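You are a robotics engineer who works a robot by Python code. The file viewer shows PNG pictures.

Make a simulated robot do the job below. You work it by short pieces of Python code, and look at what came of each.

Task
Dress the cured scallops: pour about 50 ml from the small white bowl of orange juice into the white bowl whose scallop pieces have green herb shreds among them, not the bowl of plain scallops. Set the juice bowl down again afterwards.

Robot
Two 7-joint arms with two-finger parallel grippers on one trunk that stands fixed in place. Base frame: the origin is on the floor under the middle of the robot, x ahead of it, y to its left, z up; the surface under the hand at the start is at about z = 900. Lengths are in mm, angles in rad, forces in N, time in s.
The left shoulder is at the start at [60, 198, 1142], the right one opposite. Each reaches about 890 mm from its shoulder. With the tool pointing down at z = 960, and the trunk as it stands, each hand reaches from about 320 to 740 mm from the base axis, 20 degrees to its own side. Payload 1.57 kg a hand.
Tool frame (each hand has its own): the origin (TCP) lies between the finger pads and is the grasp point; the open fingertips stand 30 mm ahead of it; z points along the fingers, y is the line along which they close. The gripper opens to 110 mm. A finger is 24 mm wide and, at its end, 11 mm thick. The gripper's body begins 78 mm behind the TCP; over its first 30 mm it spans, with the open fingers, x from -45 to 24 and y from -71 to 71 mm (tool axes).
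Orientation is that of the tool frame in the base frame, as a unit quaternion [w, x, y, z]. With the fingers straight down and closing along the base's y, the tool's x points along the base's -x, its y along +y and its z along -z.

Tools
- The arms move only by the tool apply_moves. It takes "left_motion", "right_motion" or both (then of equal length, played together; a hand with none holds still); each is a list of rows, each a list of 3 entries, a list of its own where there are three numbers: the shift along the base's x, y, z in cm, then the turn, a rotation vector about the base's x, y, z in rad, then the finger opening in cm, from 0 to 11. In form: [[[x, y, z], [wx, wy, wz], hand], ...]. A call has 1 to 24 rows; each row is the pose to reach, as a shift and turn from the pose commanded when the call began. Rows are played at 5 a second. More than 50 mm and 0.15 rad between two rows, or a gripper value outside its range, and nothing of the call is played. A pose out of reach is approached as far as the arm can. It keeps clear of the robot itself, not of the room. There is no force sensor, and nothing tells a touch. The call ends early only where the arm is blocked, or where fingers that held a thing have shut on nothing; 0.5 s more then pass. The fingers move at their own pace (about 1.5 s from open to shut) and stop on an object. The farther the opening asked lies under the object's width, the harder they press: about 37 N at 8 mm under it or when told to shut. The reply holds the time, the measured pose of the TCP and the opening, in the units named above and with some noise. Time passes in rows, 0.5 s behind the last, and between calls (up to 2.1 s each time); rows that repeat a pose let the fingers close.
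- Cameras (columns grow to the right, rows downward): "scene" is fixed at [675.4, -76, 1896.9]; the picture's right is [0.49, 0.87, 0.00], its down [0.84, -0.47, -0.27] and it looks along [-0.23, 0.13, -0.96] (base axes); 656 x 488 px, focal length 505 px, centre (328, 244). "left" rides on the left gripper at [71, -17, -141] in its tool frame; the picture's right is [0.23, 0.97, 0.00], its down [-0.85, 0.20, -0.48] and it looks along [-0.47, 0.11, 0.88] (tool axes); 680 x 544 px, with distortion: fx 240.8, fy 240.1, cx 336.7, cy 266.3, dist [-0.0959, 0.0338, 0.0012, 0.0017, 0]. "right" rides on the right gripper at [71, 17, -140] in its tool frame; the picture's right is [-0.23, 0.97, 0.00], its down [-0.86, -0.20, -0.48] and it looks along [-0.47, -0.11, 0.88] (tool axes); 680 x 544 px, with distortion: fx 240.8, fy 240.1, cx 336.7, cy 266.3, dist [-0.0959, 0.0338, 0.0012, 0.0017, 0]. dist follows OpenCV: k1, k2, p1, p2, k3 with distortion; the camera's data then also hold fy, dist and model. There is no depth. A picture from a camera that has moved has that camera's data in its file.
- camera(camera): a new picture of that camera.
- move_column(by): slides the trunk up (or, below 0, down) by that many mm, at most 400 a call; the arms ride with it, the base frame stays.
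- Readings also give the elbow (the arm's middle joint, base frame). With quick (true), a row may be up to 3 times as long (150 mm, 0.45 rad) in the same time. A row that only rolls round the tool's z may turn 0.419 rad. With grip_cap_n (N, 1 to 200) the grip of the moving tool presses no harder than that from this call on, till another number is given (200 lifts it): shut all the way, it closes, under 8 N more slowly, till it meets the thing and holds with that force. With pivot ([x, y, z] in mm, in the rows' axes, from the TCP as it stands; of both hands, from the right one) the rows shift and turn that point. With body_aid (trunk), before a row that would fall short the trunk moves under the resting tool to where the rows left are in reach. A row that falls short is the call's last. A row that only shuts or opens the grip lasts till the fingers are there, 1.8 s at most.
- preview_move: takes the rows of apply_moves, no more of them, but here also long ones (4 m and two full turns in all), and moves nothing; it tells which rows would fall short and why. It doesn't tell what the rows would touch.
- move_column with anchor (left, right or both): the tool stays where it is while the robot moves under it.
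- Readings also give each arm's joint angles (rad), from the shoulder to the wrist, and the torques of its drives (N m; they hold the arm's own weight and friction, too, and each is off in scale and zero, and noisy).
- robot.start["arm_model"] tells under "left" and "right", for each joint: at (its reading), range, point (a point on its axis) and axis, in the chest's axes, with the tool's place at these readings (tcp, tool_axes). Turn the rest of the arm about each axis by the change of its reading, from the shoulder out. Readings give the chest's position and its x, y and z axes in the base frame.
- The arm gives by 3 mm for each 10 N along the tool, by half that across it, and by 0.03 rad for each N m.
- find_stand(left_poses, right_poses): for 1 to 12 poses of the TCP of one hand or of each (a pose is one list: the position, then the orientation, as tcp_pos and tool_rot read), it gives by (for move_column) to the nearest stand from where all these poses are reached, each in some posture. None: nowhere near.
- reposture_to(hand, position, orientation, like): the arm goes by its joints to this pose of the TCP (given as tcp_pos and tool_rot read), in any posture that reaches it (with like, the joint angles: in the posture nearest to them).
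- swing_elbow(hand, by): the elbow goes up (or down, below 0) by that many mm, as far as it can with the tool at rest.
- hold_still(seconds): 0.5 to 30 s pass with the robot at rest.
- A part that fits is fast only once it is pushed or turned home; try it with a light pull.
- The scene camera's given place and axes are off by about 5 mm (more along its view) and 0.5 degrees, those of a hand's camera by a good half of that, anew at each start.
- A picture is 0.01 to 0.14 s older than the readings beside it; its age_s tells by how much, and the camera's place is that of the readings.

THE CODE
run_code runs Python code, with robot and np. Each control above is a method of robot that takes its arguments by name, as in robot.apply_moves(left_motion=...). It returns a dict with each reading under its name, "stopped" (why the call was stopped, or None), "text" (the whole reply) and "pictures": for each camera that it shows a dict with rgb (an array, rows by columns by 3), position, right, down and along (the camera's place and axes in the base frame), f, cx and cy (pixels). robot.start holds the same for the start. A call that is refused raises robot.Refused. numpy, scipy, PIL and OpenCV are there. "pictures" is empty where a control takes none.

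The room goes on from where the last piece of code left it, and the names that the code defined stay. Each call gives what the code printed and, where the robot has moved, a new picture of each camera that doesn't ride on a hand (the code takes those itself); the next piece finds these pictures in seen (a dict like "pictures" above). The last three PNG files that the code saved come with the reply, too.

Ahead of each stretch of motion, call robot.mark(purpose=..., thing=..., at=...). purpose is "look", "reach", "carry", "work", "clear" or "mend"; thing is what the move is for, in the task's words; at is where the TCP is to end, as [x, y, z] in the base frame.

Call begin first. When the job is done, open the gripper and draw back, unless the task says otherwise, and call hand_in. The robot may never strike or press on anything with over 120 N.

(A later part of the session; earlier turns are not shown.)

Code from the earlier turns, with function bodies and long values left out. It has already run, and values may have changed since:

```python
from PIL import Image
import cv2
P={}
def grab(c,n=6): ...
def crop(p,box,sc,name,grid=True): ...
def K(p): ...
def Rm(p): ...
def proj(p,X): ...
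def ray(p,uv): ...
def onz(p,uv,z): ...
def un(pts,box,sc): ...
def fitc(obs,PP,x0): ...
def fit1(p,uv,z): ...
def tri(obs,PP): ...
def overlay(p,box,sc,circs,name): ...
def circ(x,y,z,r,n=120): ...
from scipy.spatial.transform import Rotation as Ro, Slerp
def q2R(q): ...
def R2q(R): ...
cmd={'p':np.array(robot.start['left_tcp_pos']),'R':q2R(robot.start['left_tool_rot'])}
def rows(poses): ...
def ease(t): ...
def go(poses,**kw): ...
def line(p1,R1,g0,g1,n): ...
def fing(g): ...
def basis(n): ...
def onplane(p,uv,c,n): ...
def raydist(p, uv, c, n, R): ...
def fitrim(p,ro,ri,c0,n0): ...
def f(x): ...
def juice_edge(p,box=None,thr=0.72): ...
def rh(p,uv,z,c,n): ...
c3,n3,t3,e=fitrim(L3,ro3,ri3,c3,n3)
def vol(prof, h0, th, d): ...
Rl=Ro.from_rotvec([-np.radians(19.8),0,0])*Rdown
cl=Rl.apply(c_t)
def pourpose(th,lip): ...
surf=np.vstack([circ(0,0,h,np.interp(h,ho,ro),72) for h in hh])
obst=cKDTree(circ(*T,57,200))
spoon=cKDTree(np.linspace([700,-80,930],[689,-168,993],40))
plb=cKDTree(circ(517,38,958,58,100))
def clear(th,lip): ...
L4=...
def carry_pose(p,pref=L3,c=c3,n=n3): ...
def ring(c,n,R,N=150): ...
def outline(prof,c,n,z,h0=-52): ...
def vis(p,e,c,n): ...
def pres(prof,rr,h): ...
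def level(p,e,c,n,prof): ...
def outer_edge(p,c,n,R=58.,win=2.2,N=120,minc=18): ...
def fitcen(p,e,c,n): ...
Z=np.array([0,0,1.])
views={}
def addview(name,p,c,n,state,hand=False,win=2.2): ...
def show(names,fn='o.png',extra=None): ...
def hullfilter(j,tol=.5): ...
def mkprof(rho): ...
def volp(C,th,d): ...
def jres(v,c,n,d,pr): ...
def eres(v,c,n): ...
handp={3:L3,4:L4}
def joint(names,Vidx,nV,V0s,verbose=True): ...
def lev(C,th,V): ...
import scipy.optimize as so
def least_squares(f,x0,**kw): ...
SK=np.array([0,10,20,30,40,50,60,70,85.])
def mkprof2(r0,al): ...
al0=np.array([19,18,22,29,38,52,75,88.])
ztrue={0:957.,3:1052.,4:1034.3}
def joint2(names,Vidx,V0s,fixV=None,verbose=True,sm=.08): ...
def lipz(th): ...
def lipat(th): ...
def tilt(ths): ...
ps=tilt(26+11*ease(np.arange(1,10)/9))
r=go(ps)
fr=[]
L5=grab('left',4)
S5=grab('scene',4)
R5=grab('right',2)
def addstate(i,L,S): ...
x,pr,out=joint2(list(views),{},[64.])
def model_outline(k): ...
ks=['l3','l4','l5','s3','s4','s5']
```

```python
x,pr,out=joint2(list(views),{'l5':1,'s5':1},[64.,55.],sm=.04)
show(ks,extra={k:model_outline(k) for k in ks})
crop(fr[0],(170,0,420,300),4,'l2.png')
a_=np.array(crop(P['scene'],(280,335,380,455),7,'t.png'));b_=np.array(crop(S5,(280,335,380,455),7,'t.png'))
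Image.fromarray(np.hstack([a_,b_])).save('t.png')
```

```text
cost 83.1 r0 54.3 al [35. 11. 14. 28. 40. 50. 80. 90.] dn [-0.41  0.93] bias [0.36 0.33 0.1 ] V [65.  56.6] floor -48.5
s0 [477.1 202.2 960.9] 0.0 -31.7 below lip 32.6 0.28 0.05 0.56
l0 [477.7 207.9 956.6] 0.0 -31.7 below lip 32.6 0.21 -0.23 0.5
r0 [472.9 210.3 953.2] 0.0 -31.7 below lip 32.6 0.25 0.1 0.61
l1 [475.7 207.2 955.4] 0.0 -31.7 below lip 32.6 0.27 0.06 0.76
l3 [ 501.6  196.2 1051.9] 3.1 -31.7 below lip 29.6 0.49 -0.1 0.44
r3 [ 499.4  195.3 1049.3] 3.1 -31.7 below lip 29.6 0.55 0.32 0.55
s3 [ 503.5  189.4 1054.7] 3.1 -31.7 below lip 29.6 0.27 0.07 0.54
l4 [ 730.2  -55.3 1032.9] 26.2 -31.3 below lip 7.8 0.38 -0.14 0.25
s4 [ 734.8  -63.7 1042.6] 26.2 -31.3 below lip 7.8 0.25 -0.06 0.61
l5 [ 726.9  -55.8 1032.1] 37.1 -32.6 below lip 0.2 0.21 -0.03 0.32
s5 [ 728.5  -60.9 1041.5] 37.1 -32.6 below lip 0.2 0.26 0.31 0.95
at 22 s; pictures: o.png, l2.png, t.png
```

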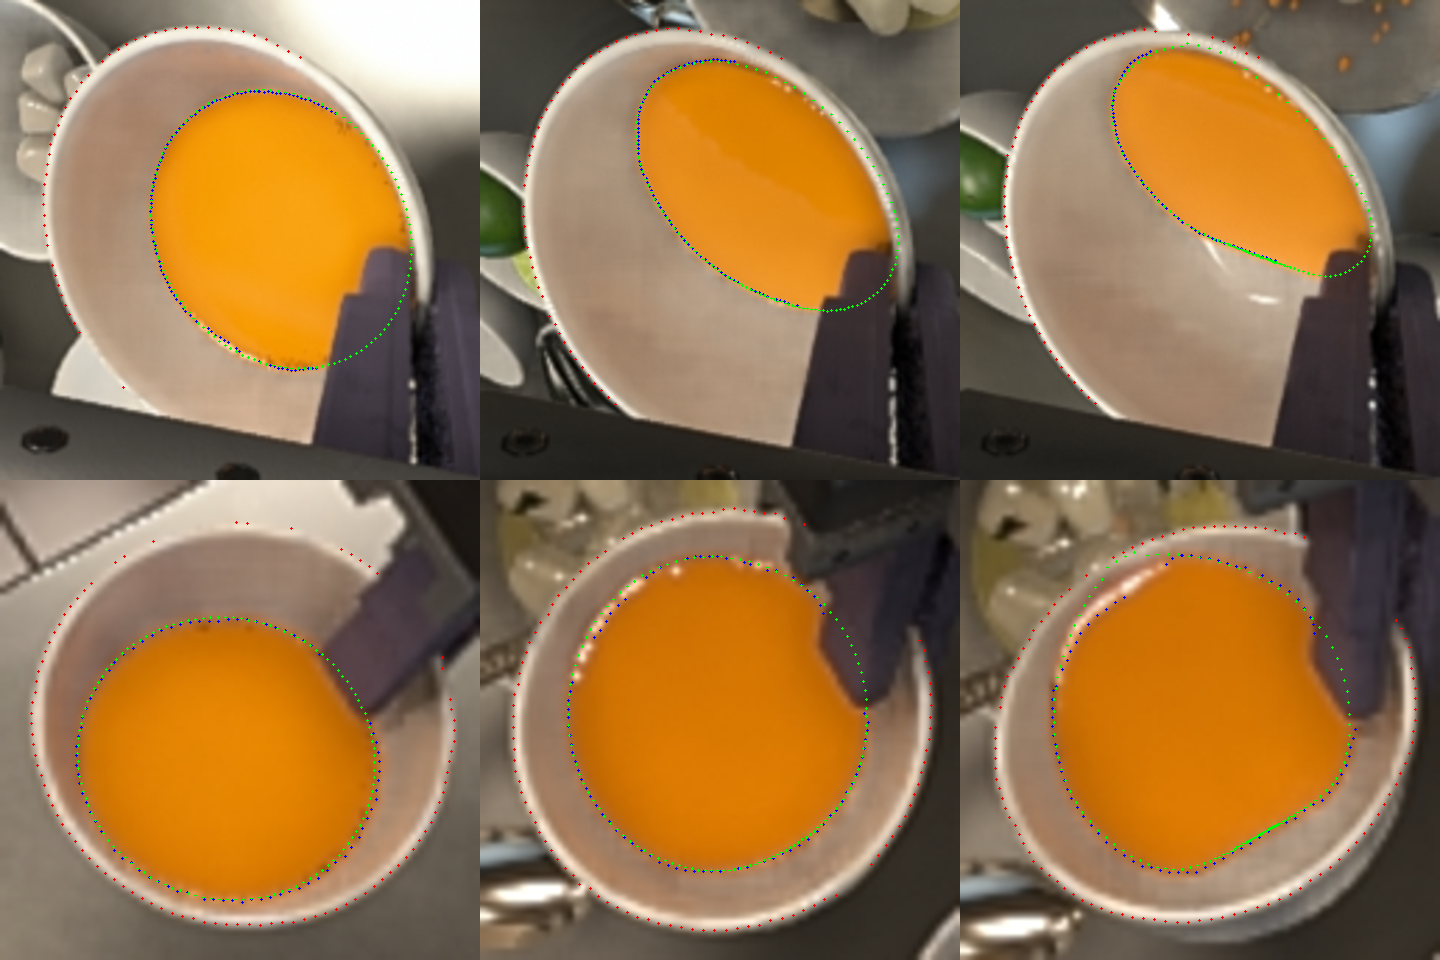

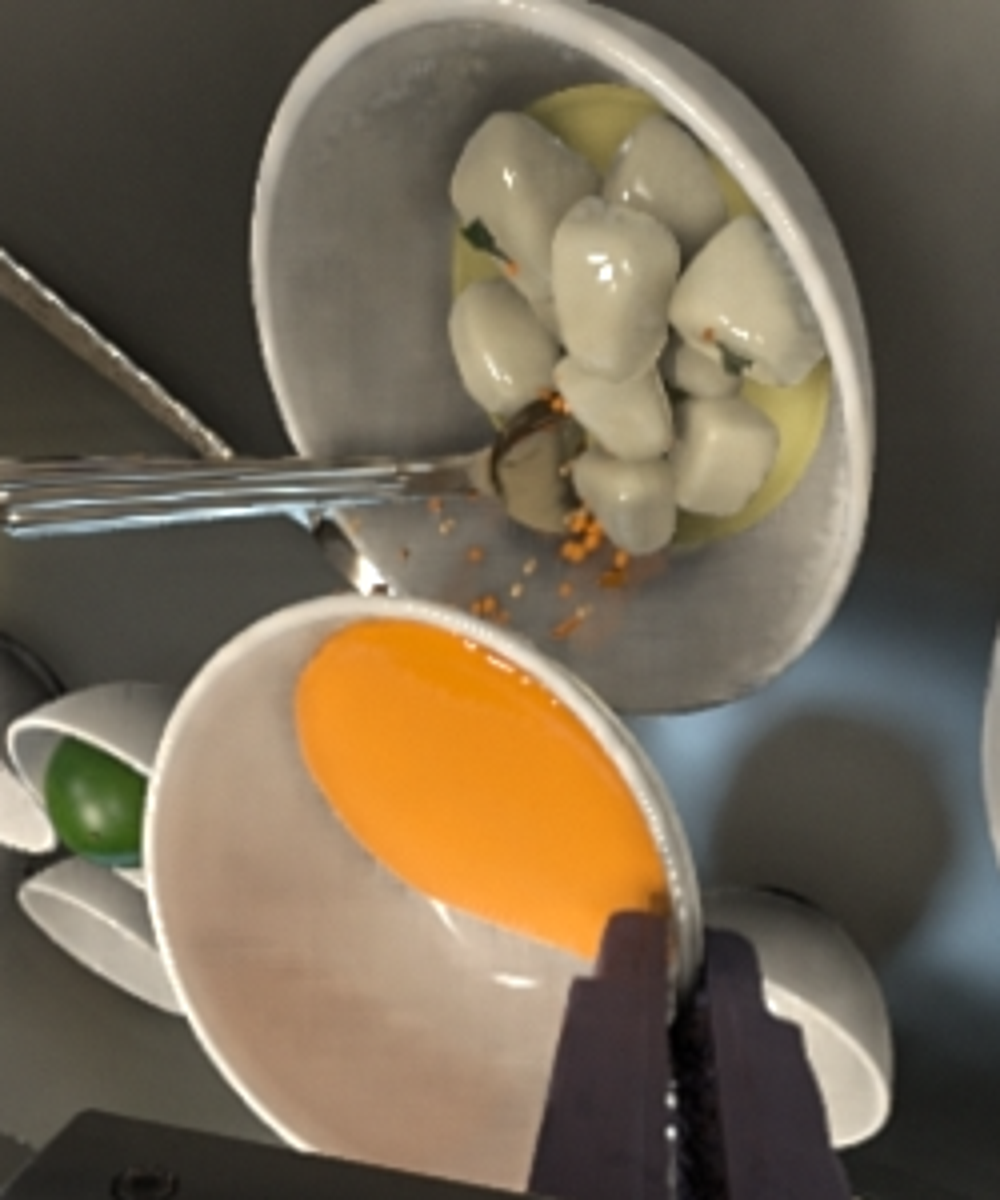

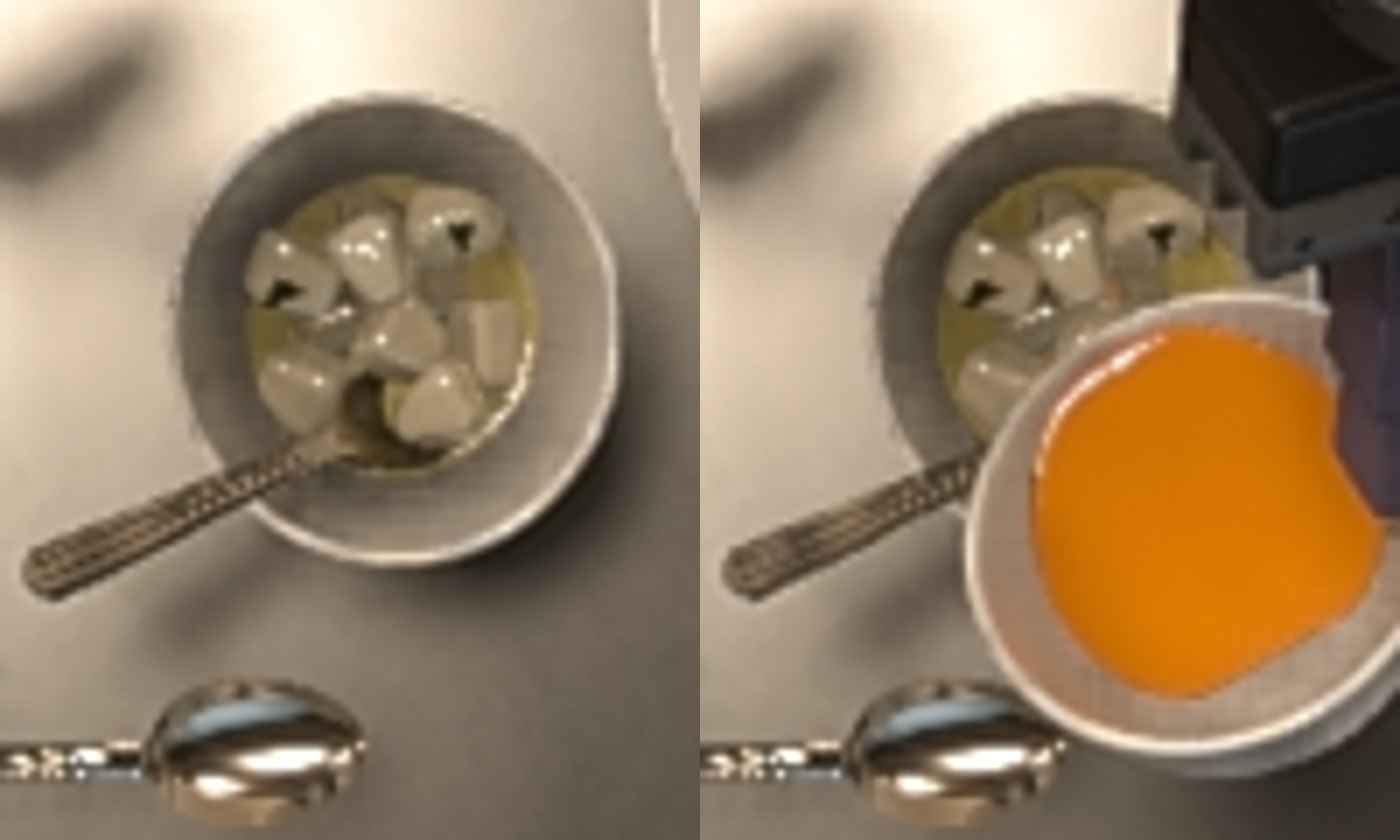

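```python
uv=un([(585,540),(615,570),(490,605),(570,628),(555,400),(530,570)],(170,0),4)
for z in (922,932,942): print(z,onz(fr[0],uv,z).round().tolist())
tr=un([(250,240),(275,110),(380,2),(600,8),(740,95),(835,250),(875,430),(850,590),(770,680),(660,715),(300,455),(385,590)],(170,0),4)
print(fit1(L5,tr,957))
c5,n5,_,_=out['l5']
lip=c5+56*np.array([-np.cos(np.radians(37)),0,-np.sin(np.radians(37))]);print(lip)
Ln=robot.camera(camera='left')['pictures']['left']
overlay(Ln,(220,40,400,220),6,[(np.linspace(lip,[lip[0],lip[1],925],20),(255,0,0)),(np.linspace(lip+[47,0,-24],[lip[0]+47,lip[1],935],20),(0,255,0)),(np.linspace(lip+[30,0,-19],[lip[0]+30,lip[1],925],20),(0,255,255))],'l2.png')
Rn=robot.camera(camera='right')['pictures']['right'];crop(Rn,(350,220,460,310),10,'r.png')
for th in (37,40,45,50,55): print(th,clear(th,[659,-55,lipz(th)]))
```

```text
922 [[721.0, -69.0, 922.0], [727.0, -62.0, 922.0], [746.0, -100.0, 922.0], [747.0, -76.0, 922.0], [690.0, -73.0, 922.0], [733.0, -86.0, 922.0]]
932 [[713.0, -64.0, 932.0], [719.0, -57.0, 932.0], [737.0, -92.0, 932.0], [738.0, -70.0, 932.0], [684.0, -67.0, 932.0], [724.0, -79.0, 932.0]]
942 [[705.0, -58.0, 942.0], [711.0, -52.0, 942.0], [728.0, -85.0, 942.0], [729.0, -64.0, 942.0], [678.0, -61.0, 942.0], [716.0, -73.0, 942.0]]
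(array([677.9, -55.3,  58.7]), np.float64(1.21))
[682.20925018 -55.79385742 998.43022791]
37 [np.float64(20.8), np.float64(43.5), np.float64(112.4)]
40 [np.float64(20.3), np.float64(42.7), np.float64(111.1)]
45 [np.float64(19.5), np.float64(41.1), np.float64(109.0)]
50 [np.float64(20.0), np.float64(40.5), np.float64(107.3)]
55 [np.float64(21.2), np.float64(40.1), np.float64(105.9)]
at 25 s; pictures: l2.png, r.png
```

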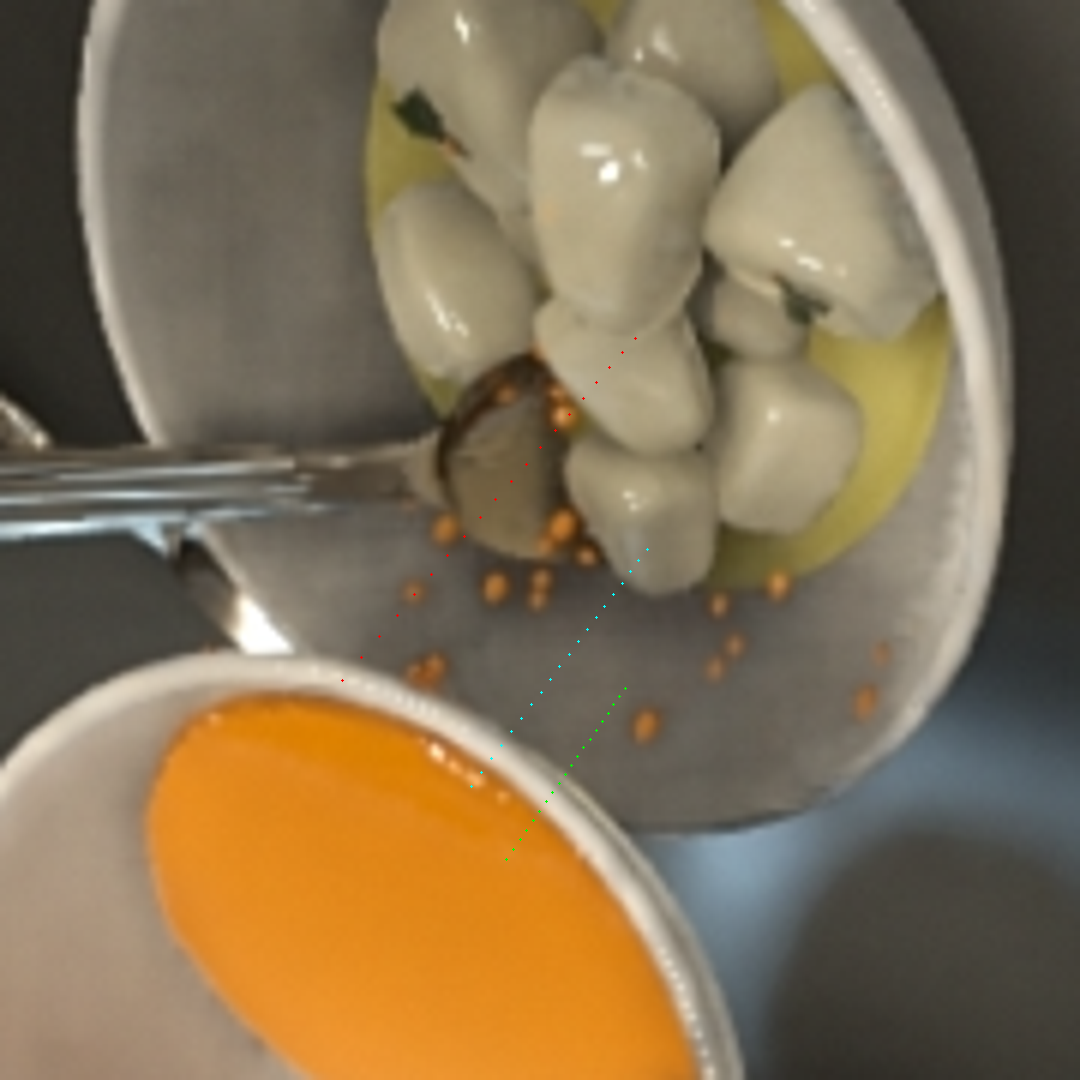

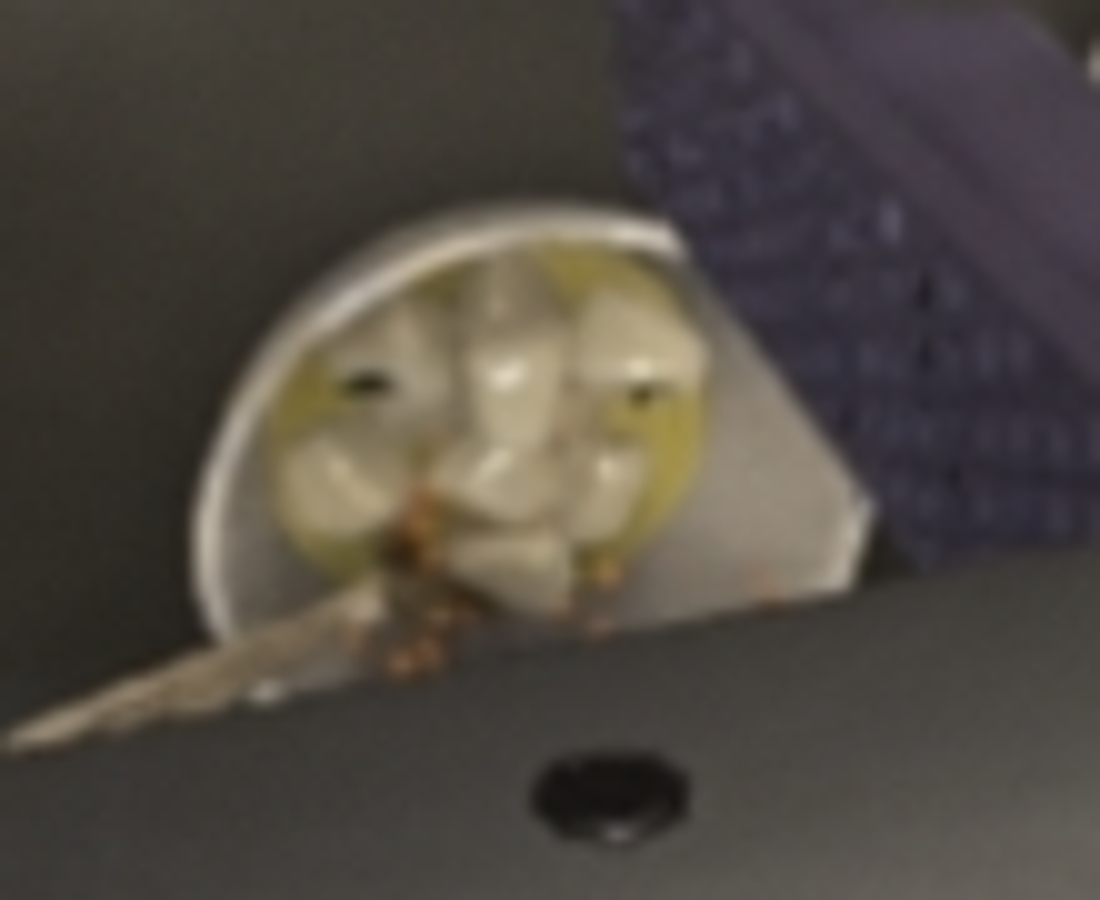

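```python
def lipz(th): return np.interp(th,[0,20,26,37,45,52,58,64],[1040,1016,1008,996,987,981,977,975])
def lipat(th): return [658,-54,lipz(th)]
l0=np.array([680,-54.5,1001.])
ps=[(*pourpose(37,l0+(np.array(lipat(37))-l0)*ease(t)),0) for t in np.arange(1,7)/6]
ps+=tilt([38,39.3,40.6,42,43.5,45,46.5,48,49.2,50])
robot.mark(purpose='work',thing='pour orange juice into the bowl of scallops with green herb shreds',at=pourpose(52,lipat(52))[0].tolist())
r=go(ps);r6=r
f0=robot.camera(camera='left')['pictures']['left'];f1=robot.camera(camera='right')['pictures']['right']
crop(f0,(170,0,420,300),4,'l2.png');crop(f1,(340,200,480,320),7,'r.png')
```

```text
t 29.6 tcp [690.6, -0.2, 1025.6] want [ 692.4    1.2 1026. ] rot err [0.16 0.04 0.15] gap 5.1
at 31 s; pictures: scene, l2.png, r.png
```

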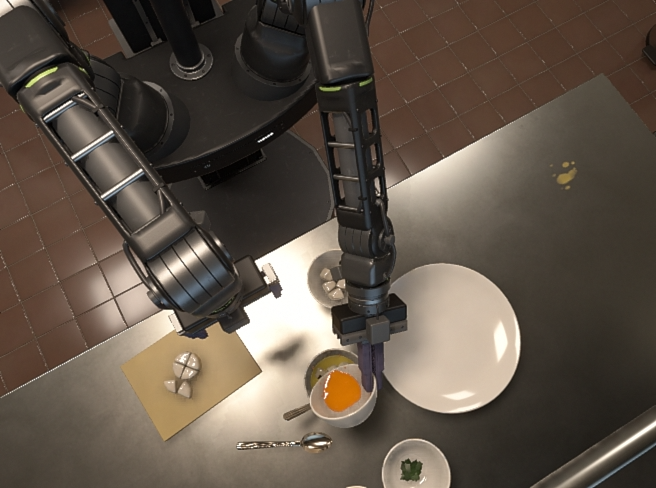

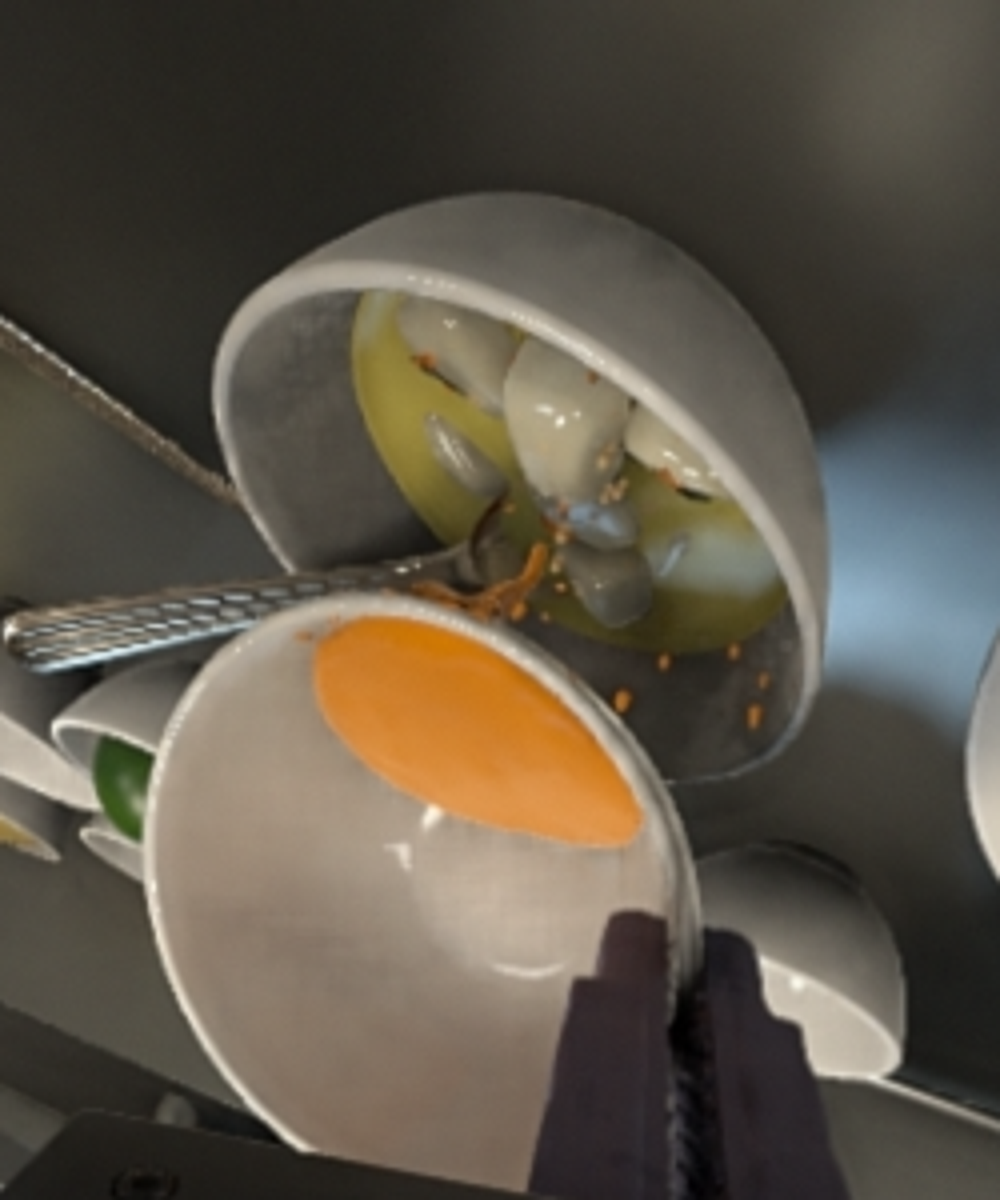

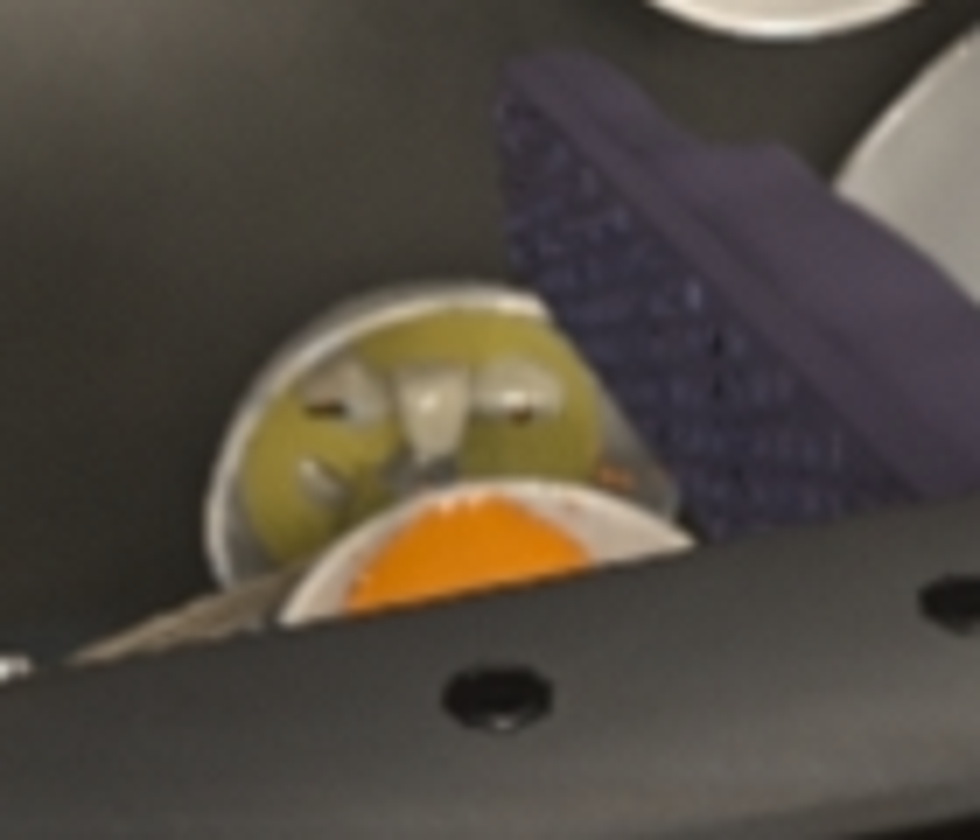

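```python
L6=grab('left',3);S6=grab('scene',3)
addstate(6,L6,S6)
x,pr,out=joint2(list(views),{'l5':1,'s5':1,'l6':2,'s6':2},[64.,55.,20.],sm=.04)
ks=['l4','l5','l6','s4','s5','s6'];show(ks,extra={k:model_outline(k) for k in ks})
for th in range(48,62,2): print(th,[round(float(volp(pr[0],th,-55.2*np.sin(np.radians(th))+.9+m)),1) for m in (-1,0,1,2)])
crop(L6,(200,30,400,230),6,'l2.png');crop(S6,(280,335,390,455),8,'s.png')
```

```text
l6 [ 693.3  -53.2 1024.3] 54 0.21 70
s6 [ 696.9  -61.2 1039.4] 96 0.4 69
cost 94.8 r0 54.3 al [32. 13. 14. 27. 40. 50. 76. 90.] dn [-0.66  0.97] bias [0.42 0.36 0.1 ] V [66.4 56.7 15.3] floor -49.1
s0 [476.8 202.7 959.1] 0.0 -31.8 below lip 32.7 0.28 0.08 0.56
l0 [477.8 207.9 956.3] 0.0 -31.8 below lip 32.7 0.21 -0.26 0.51
r0 [472.9 210.5 953. ] 0.0 -31.8 below lip 32.7 0.25 0.1 0.61
l1 [475.7 207.1 955.3] 0.0 -31.8 below lip 32.7 0.27 0.05 0.77
l3 [ 501.7  196.1 1051.7] 3.1 -31.8 below lip 29.8 0.55 -0.1 0.45
r3 [ 499.6  195.6 1049. ] 3.1 -31.8 below lip 29.8 0.6 0.26 0.54
s3 [ 503.3  189.8 1053.6] 3.1 -31.8 below lip 29.8 0.27 0.09 0.53
l4 [ 730.5  -55.8 1032.4] 26.5 -31.3 below lip 7.6 0.38 -0.11 0.25
s4 [ 734.9  -63.7 1041.8] 26.5 -31.3 below lip 7.6 0.24 -0.08 0.58
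l5 [ 727.8  -56.9 1031.5] 37.4 -32.8 below lip 0.2 0.2 0.01 0.35
s5 [ 728.5  -60.8 1041.1] 37.4 -32.8 below lip 0.2 0.24 0.28 0.97
l6 [ 695.1  -54.2 1023.1] 50.2 -43.0 below lip 1.5 0.22 0.06 0.4
s6 [ 697.2  -61.  1030.1] 50.2 -43.0 below lip 1.5 0.22 0.12 0.8
48 [21.1, 24.6, 28.3, 32.3]
50 [17.1, 20.2, 23.7, 27.4]
52 [13.5, 16.3, 19.5, 23.0]
54 [10.4, 12.9, 15.8, 19.0]
56 [7.7, 9.9, 12.6, 15.5]
58 [5.4, 7.4, 9.7, 12.4]
60 [3.6, 5.3, 7.3, 9.7]
at 35 s; pictures: o.png, l2.png, s.png
```

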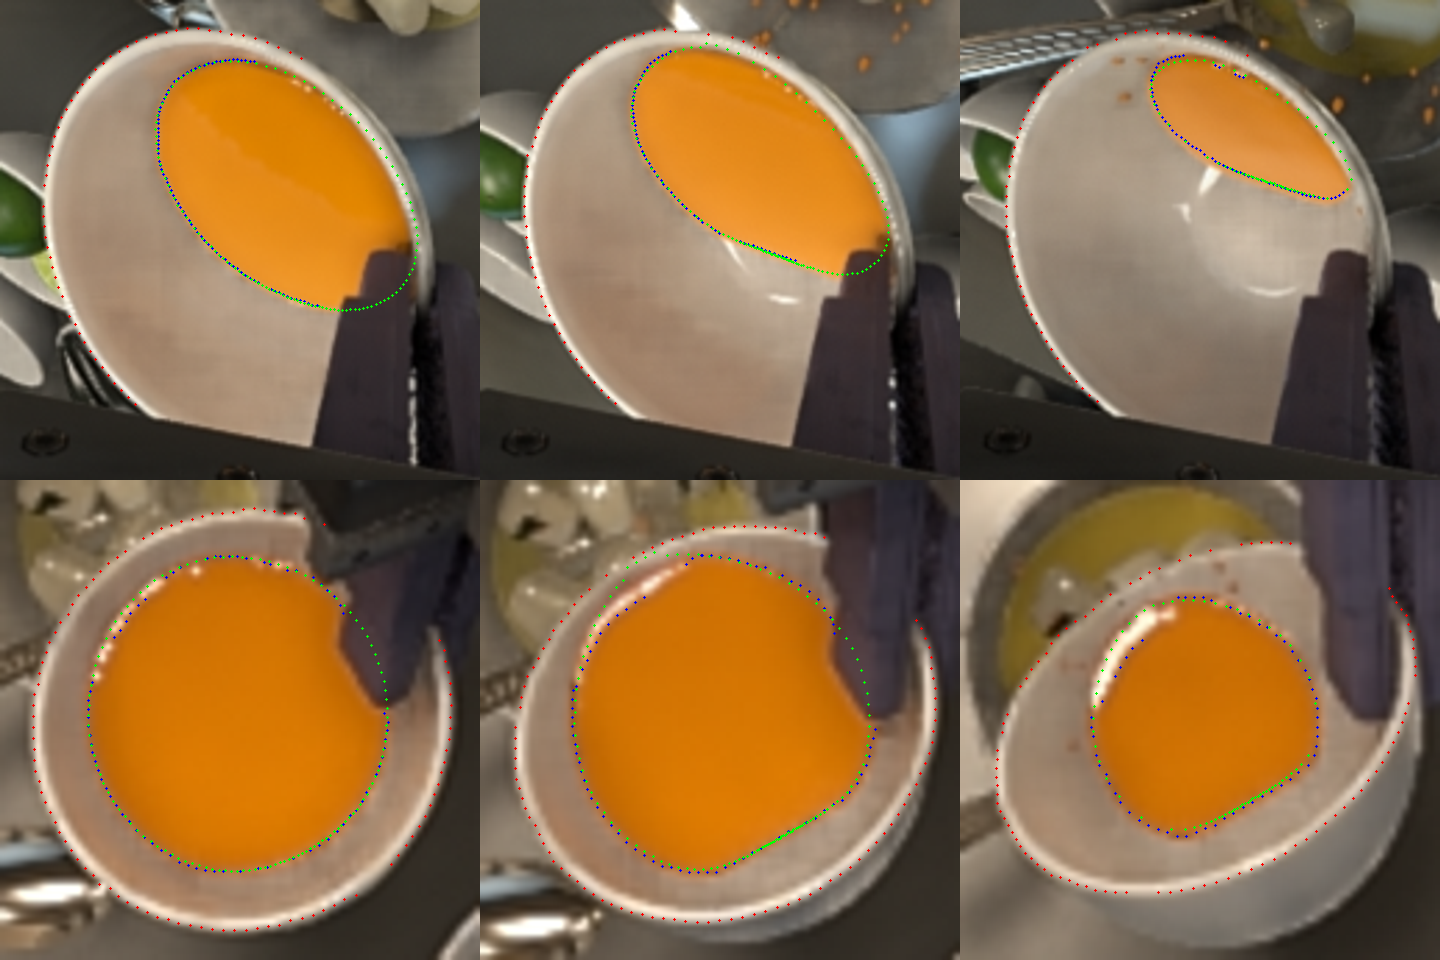

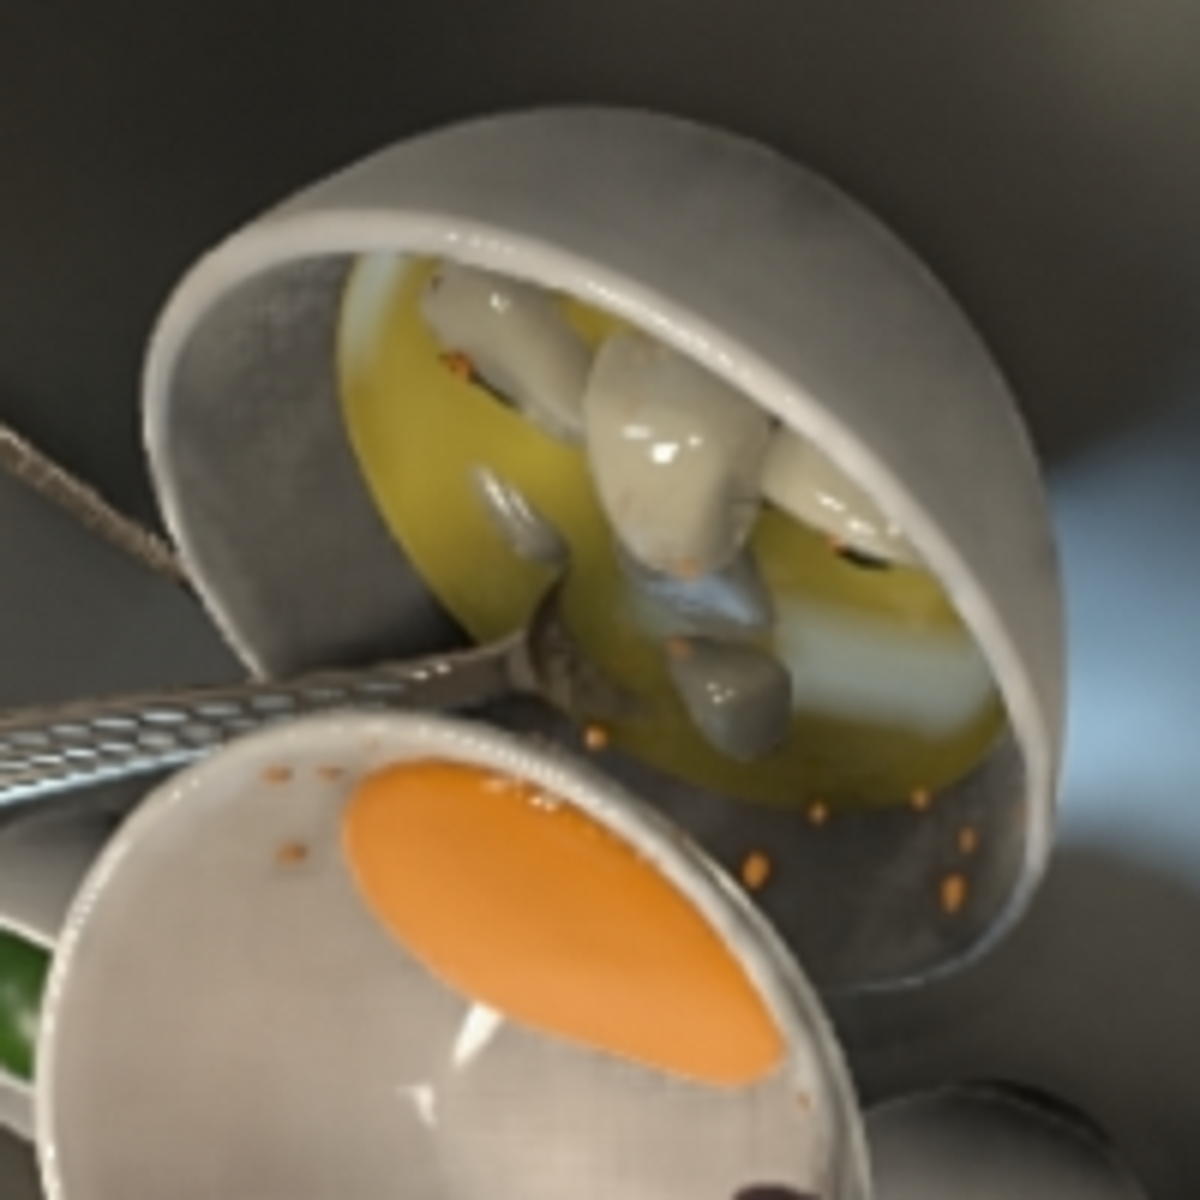

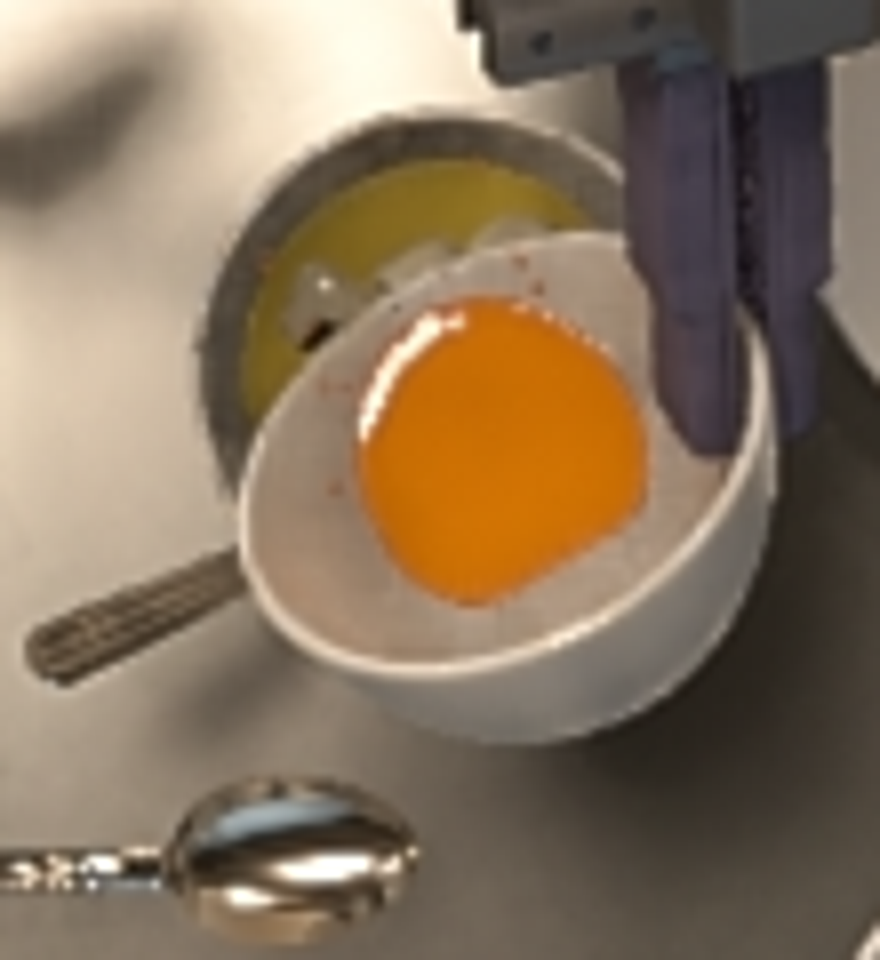

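```python
def tlevel(p,rimuv,liquv):
    v=dict(p=p,ve=ray(p,rimuv),vj=ray(p,liquv))
    c=so.least_squares(lambda c:np.r_[eres(v,c,Z)-.3,(c[2]-956)/10],[679,-57,957.]).x
    s=so.least_squares(lambda d:jres(v,c,Z,d[0],pr),[-30.])
    return c.round(1),s.x[0].round(1),s.fun.round(1),round(volp(pr[0],0,s.x[0]),1)
print(tlevel(L4,un([(410,60),(250,118),(150,255),(104,440),(125,580),(185,725),(560,105),(690,240),(790,410),(828,580),(790,760),(690,885),(570,935)],(230,0),5),un([(530,235),(465,252),(620,265),(690,335),(750,570),(715,665),(650,728),(580,743),(342,420)],(230,0),5)))
print(tlevel(L6,un([(142,410),(175,300),(240,232),(360,208),(170,550),(250,675),(1050,850),(990,945),(880,992),(540,240),(750,365),(930,545)],(200,30),6),un([(355,260),(337,350),(360,465),(410,565),(465,635),(700,785),(800,808),(900,805),(970,770),(1000,730)],(200,30),6)))
print(fit1(S6,un([(243,380),(262,285),(320,205),(390,168),(460,157),(530,175),(590,220)],(280,335),8),932))
X=onz(S6,un([(243,380),(262,285),(320,205),(390,168),(460,157),(530,175),(590,220)],(280,335),8),932);print(np.hypot(X[:,0]-680.3,X[:,1]+61).round(1))
print(pr[0][::20].round(1).tolist())
```

```text
(array([677.7, -54.2, 956. ]), np.float64(-37.7), array([ 0.3, -0.1,  0. , -0.5, -0.3,  0.1,  0.5, -0.2, -0.1]), np.float64(35.9))
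(array([678.6, -55. , 958. ]), np.float64(-24.2), array([ 0.1, -0.3, -0.5,  0.2,  0.7, -0.3, -0.4,  0.3,  0.2, -0.2]), np.float64(114.4))
(array([679.3, -61.2,  47.1]), np.float64(0.27))
[48.  47.8 48.1 47.8 48.2 47.8 46.9]
[[55.3, 2.0], [52.5, -3.3], [51.1, -7.1], [50.1, -11.0], [49.2, -14.8], [48.2, -18.7], [47.1, -22.6], [45.6, -26.3], [43.8, -29.8], [41.7, -33.2], [39.3, -36.4], [36.6, -39.4], [33.7, -42.2], [30.6, -44.7], [27.2, -46.7], [23.4, -48.0], [19.5, -48.8], [15.5, -49.1], [11.5, -49.2], [7.5, -49.1], [3.5, -49.1]]
at 35 s; pictures: none, as the robot has not moved
```

```python
def bowlpose(th,c):
    Rr=Ro.from_rotvec([0,-np.radians(th),0]);return np.array(c,float)-Rr.apply(cl),Rr*Rl
cA=cmd['p']+Ro.from_rotvec([0,-np.radians(50),0]).apply(cl);cB=np.array([680,-50,1042.]);print(cA)
ps=[]
for t in np.arange(1,13)/12:
    s=ease(t);p,R=bowlpose(50*(1-s),cA+(cB-cA)*[s,s,ease(min(1,t*1.5))]);ps.append((p,R,0))
    X=p+(R*Rl.inv()).apply(surf+cl);print([round(float(o.query(X)[0].min())) for o in (obst,spoon,plb)],X[X[:,2].argmin()].round(),end=' ')
pv=robot.preview_move(left_motion=rows(ps))['text'];print(pv)
if 'every row is in reach' in pv:
    robot.mark(purpose='work',thing='end the pour: right the small white bowl of orange juice',at=ps[-1][0].tolist())
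    r=go(ps);r7=r
    L7=grab('left',3);S7=grab('scene',3)
    crop(L7,(150,100,420,330),4,'l2.png');crop(S7,(270,320,410,470),7,'s.png')
```

```text
[ 694.38177871  -54.         1026.07240119]
[17, 38, 104] [720. -54. 968.] [19, 39, 103] [717. -54. 969.] [22, 41, 101] [711. -53. 970.] [25, 43, 100] [704. -53. 971.] [28, 44, 100] [696. -52. 973.] [31, 44, 100] [687. -52. 976.] [33, 45, 100] [679. -52. 978.] [33, 46, 99] [670. -51. 979.] [34, 46, 98] [663. -51. 981.] [34, 47, 97] [658. -50. 982.] [34, 47, 96] [654. -50. 984.] [34, 47, 96] [707. -50. 984.] every row is in reach
t 38.1 tcp [676.9, 3.1, 1044.3] want [ 678.6    5.2 1043.4] rot err [-0.12 -0.47 -0.03] gap 5.1
at 39 s; pictures: scene, l2.png, s.png
```

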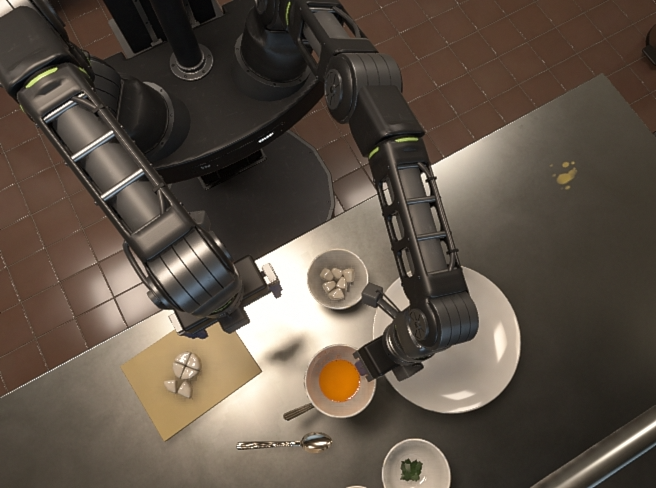

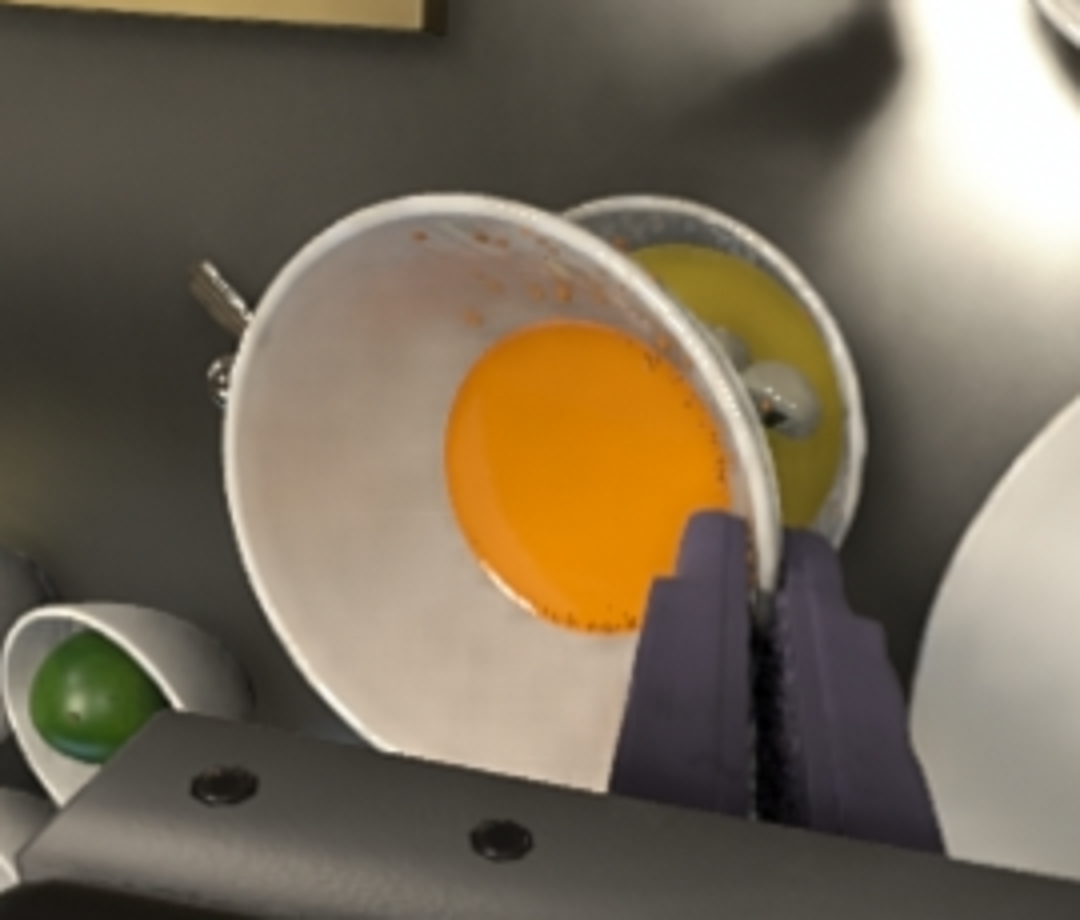

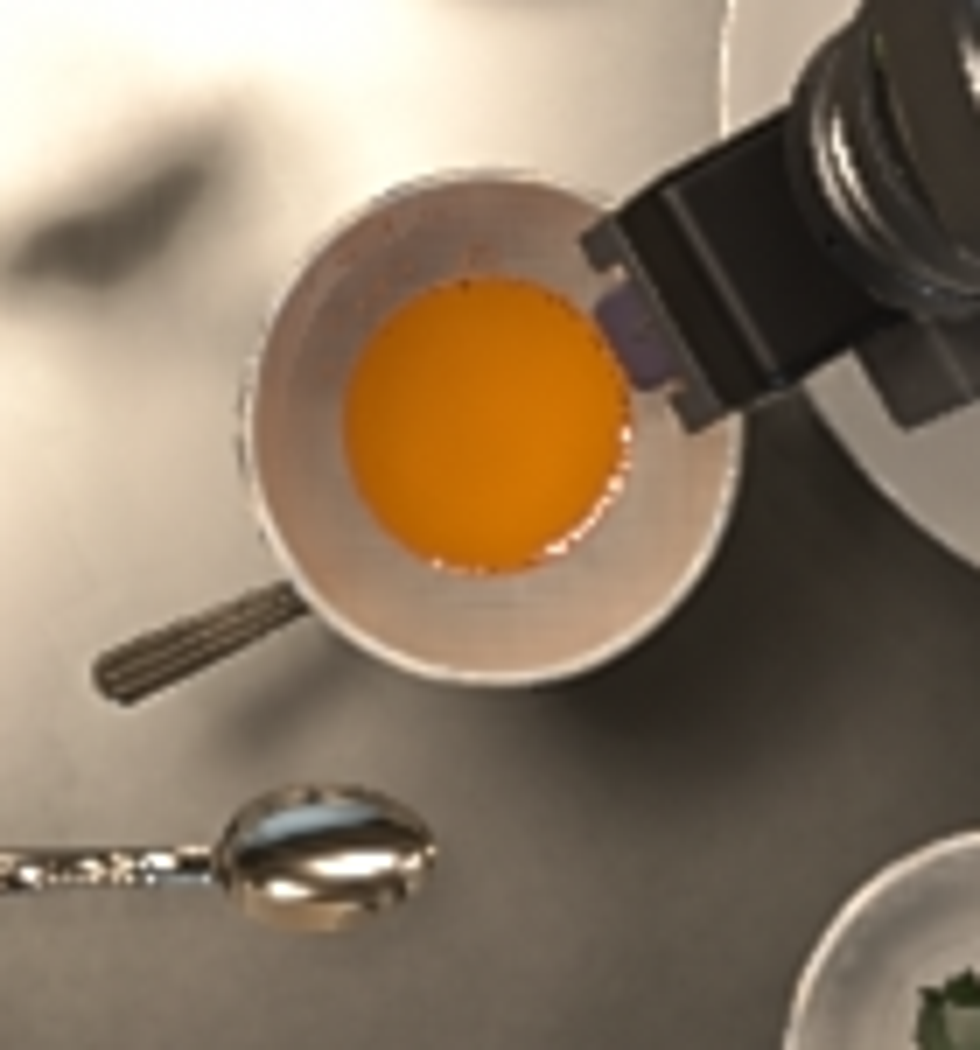

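```python
addstate(7,L7,S7)
x,pr,out=joint2(list(views),{'l5':1,'s5':1,'l6':2,'s6':2,'l7':3,'s7':3},[64.,55.,16.,16.],sm=.04)
print(out['l7'])
print('rim z vs tcp', out['l7'][0]-np.array(r7['left_tcp_pos']), out['l1'][0], cl)
```

```text
l7 [ 677.   -48.2 1041.8] 57 0.16 110
s7 [ 681.7  -56.6 1051.3] 68 0.29 81
cost 105.2 r0 54.3 al [33. 13. 14. 27. 40. 51. 76. 90.] dn [-0.58  0.94] bias [0.39 0.33 0.12] V [65.8 56.2 15.1 20.7] floor -49.0
s0 [476.9 202.4 959.9] 0.0 -31.7 below lip 32.6 0.28 0.06 0.56
l0 [477.7 207.9 956.6] 0.0 -31.7 below lip 32.6 0.21 -0.25 0.5
r0 [472.9 210.3 953.3] 0.0 -31.7 below lip 32.6 0.25 0.09 0.62
l1 [475.7 207.2 955.5] 0.0 -31.7 below lip 32.6 0.27 0.06 0.76
l3 [ 501.6  196.2 1051.8] 3.1 -31.7 below lip 29.7 0.52 -0.09 0.44
r3 [ 499.5  195.5 1049.2] 3.1 -31.7 below lip 29.7 0.58 0.29 0.54
s3 [ 503.4  189.6 1054.2] 3.1 -31.7 below lip 29.7 0.27 0.09 0.53
l4 [ 730.4  -55.6 1032.6] 26.4 -31.2 below lip 7.6 0.38 -0.12 0.25
s4 [ 734.8  -63.7 1042.3] 26.4 -31.2 below lip 7.6 0.25 -0.06 0.59
l5 [ 727.6  -56.7 1031.6] 37.3 -32.8 below lip 0.2 0.2 0.01 0.37
s5 [ 728.5  -60.9 1041.5] 37.3 -32.8 below lip 0.2 0.24 0.31 0.98
l6 [ 694.9  -54.  1023.2] 50.2 -42.9 below lip 1.5 0.22 0.04 0.39
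s6 [ 697.2  -61.  1030.4] 50.2 -42.9 below lip 1.5 0.23 0.12 0.82
l7 [ 677.5  -49.3 1039.7] 1.2 -41.2 below lip 41.0 0.13 -0.0 0.32
s7 [ 681.5  -56.3 1043.1] 1.2 -41.2 below lip 41.0 0.31 0.07 0.71
(array([ 677.54472454,  -49.2917711 , 1039.70670873]), array([-0.01473866,  0.01386137,  0.9997953 ]), np.float64(1.159332383105865), -41.18271862588604)
rim z vs tcp [  0.64472454 -52.3917711   -4.59329127] [475.67648476 207.18889159 955.46246453] [  1.35120692 -55.20852836  -1.41999557]
at 39 s; pictures: none, as the robot has not moved
```

```python
SK3=np.array([0,6,14,24,34,44,54,70.])
def mkprof3(r0,al,h0):
    s=np.linspace(0,90,451);A=np.radians(np.interp(s,SK3,al))
    r_=np.r_[r0+1,r0-np.r_[0,np.cumsum(np.sin(A[1:]))]*.2];h=np.r_[2,-np.r_[0,np.cumsum(np.cos(A[1:]))]*.2]
    k=(h>h0)&(r_>1);re=max(1,np.interp(-h0,-h,r_))
    r_=np.r_[r_[k],np.linspace(re,.1,80)];h=np.r_[h[k],np.full(80,h0)]
    return np.c_[r_,h],np.degrees(np.arctan2(-h,r_)),np.hypot(r_,h)
# drop edge points spoilt by highlights
for k,v in views.items():
    b=cv2.dilate(v['p']['rgb'][...,2],np.ones((3,3),np.uint8)).astype(float);g=cv2.dilate(v['p']['rgb'][...,1],np.ones((3,3),np.uint8)).astype(float)
    val=g[v['j'][:,1].astype(int),v['j'][:,0].astype(int)];keep=val<np.median(val)+22
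    if k[0]=='s' and k!='s0' or k=='l1':
        e_=cv2.erode(v['p']['rgb'][...,0],np.ones((5,5),np.uint8))[v['j'][:,1].astype(int),v['j'][:,0].astype(int)];keep&=e_>110
    v['j2']=v['j'][keep];v['vj']=ray(v['p'],v['j2'])
def joint3(names,Vidx,V0s,men=None):
    nV=len(V0s);u,w,_=basis(n3);o=16+nV;a0=np.array([25,15,14,19,32,44,55,65.])
    def unpack(x):
        pr=mkprof3(x[0],x[1:9],x[14]);nn=n3+np.radians(x[9])*u+np.radians(x[10])*w;nn/=np.linalg.norm(nn);out={}
        for i,k in enumerate(names):
            v=views[k];c=v['c']+x[o+3*i:o+3+3*i]
            n=Z if v['state']==0 else carry_pose(handp[v['state']],n=nn)[1];n=n/np.linalg.norm(n)
            th=np.degrees(np.arccos(min(1,n[2])));out[k]=(c,n,th,lev(pr[0],th,x[16+Vidx.get(k,0)])+x[15])
        return pr,out
    def f(x):
        pr,out=unpack(x);R=[]
        for k in names:
            c,n,th,d=out[k];v=views[k];mm=(c-v['p']['position'])@v['p']['along']/v['p']['f']
            R+=[eres(v,c,n)-mm*x[11 if k[0]=='s' else 12],(jres(v,c,n,d,pr)-mm*x[13])*.8,[(c[2]-ztrue[v['state']])/(5 if k[0]=='s' else 3)]]
        R+=[[(x[0]-54.3)*2],(x[1:9]-a0)*.03,np.diff(x[1:9]-a0,2)*.05,x[o:]*.01,[x[13]*2],[x[15]*.3 if men is None else (x[15]-men)*200]]
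        return np.concatenate(R)
    x0=np.r_[54.3,a0,0,1,.3,.3,0,-48,men or 0,V0s,np.zeros(3*len(names))]
    s=so.least_squares(lambda d:f(x0+d),np.zeros(len(x0)),loss='soft_l1',f_scale=.4,max_nfev=40);x=s.x+x0
    print('cost',round(s.cost,1),'al',x[1:9].round(),'dn',x[9:11].round(2),'bias',x[11:14].round(2),'floor',x[14].round(1),'men',x[15].round(2),'V',x[16:o].round(1),'poured',(x[16]-x[o-1]).round(1))
    return x,*unpack(x)
nm=[k for k in views if k!='r3']
sep={'l5':1,'s5':1,'l6':2,'s6':2,'l7':3,'s7':3};com={'l5':1,'s5':1,'l6':2,'s6':2,'l7':2,'s7':2}
A_=joint3(nm,sep,[64,55,16,18],men=0);B_=joint3(nm,com,[64,55,17],men=0);C_=joint3(nm,com,[64,55,17])
```

```text
cost 68.1 al [33. 17. 14. 18. 34. 42. 62. 80.] dn [-0.61  1.05] bias [0.41 0.33 0.28] floor -48.7 men 0.0 V [64.9 55.8 14.6 20.4] poured 44.5
cost 78.3 al [35. 16. 13. 18. 34. 38. 68. 85.] dn [-0.56  1.06] bias [0.45 0.34 0.24] floor -48.4 men 0.0 V [65.2 56.9 16.1] poured 49.0
cost 67.8 al [33. 17. 15. 18. 33. 43. 61. 80.] dn [-0.62  1.03] bias [0.39 0.35 0.26] floor -48.7 men 6.38 V [33.3 27.5  2.2] poured 31.1
at 39 s; pictures: none, as the robot has not moved
```

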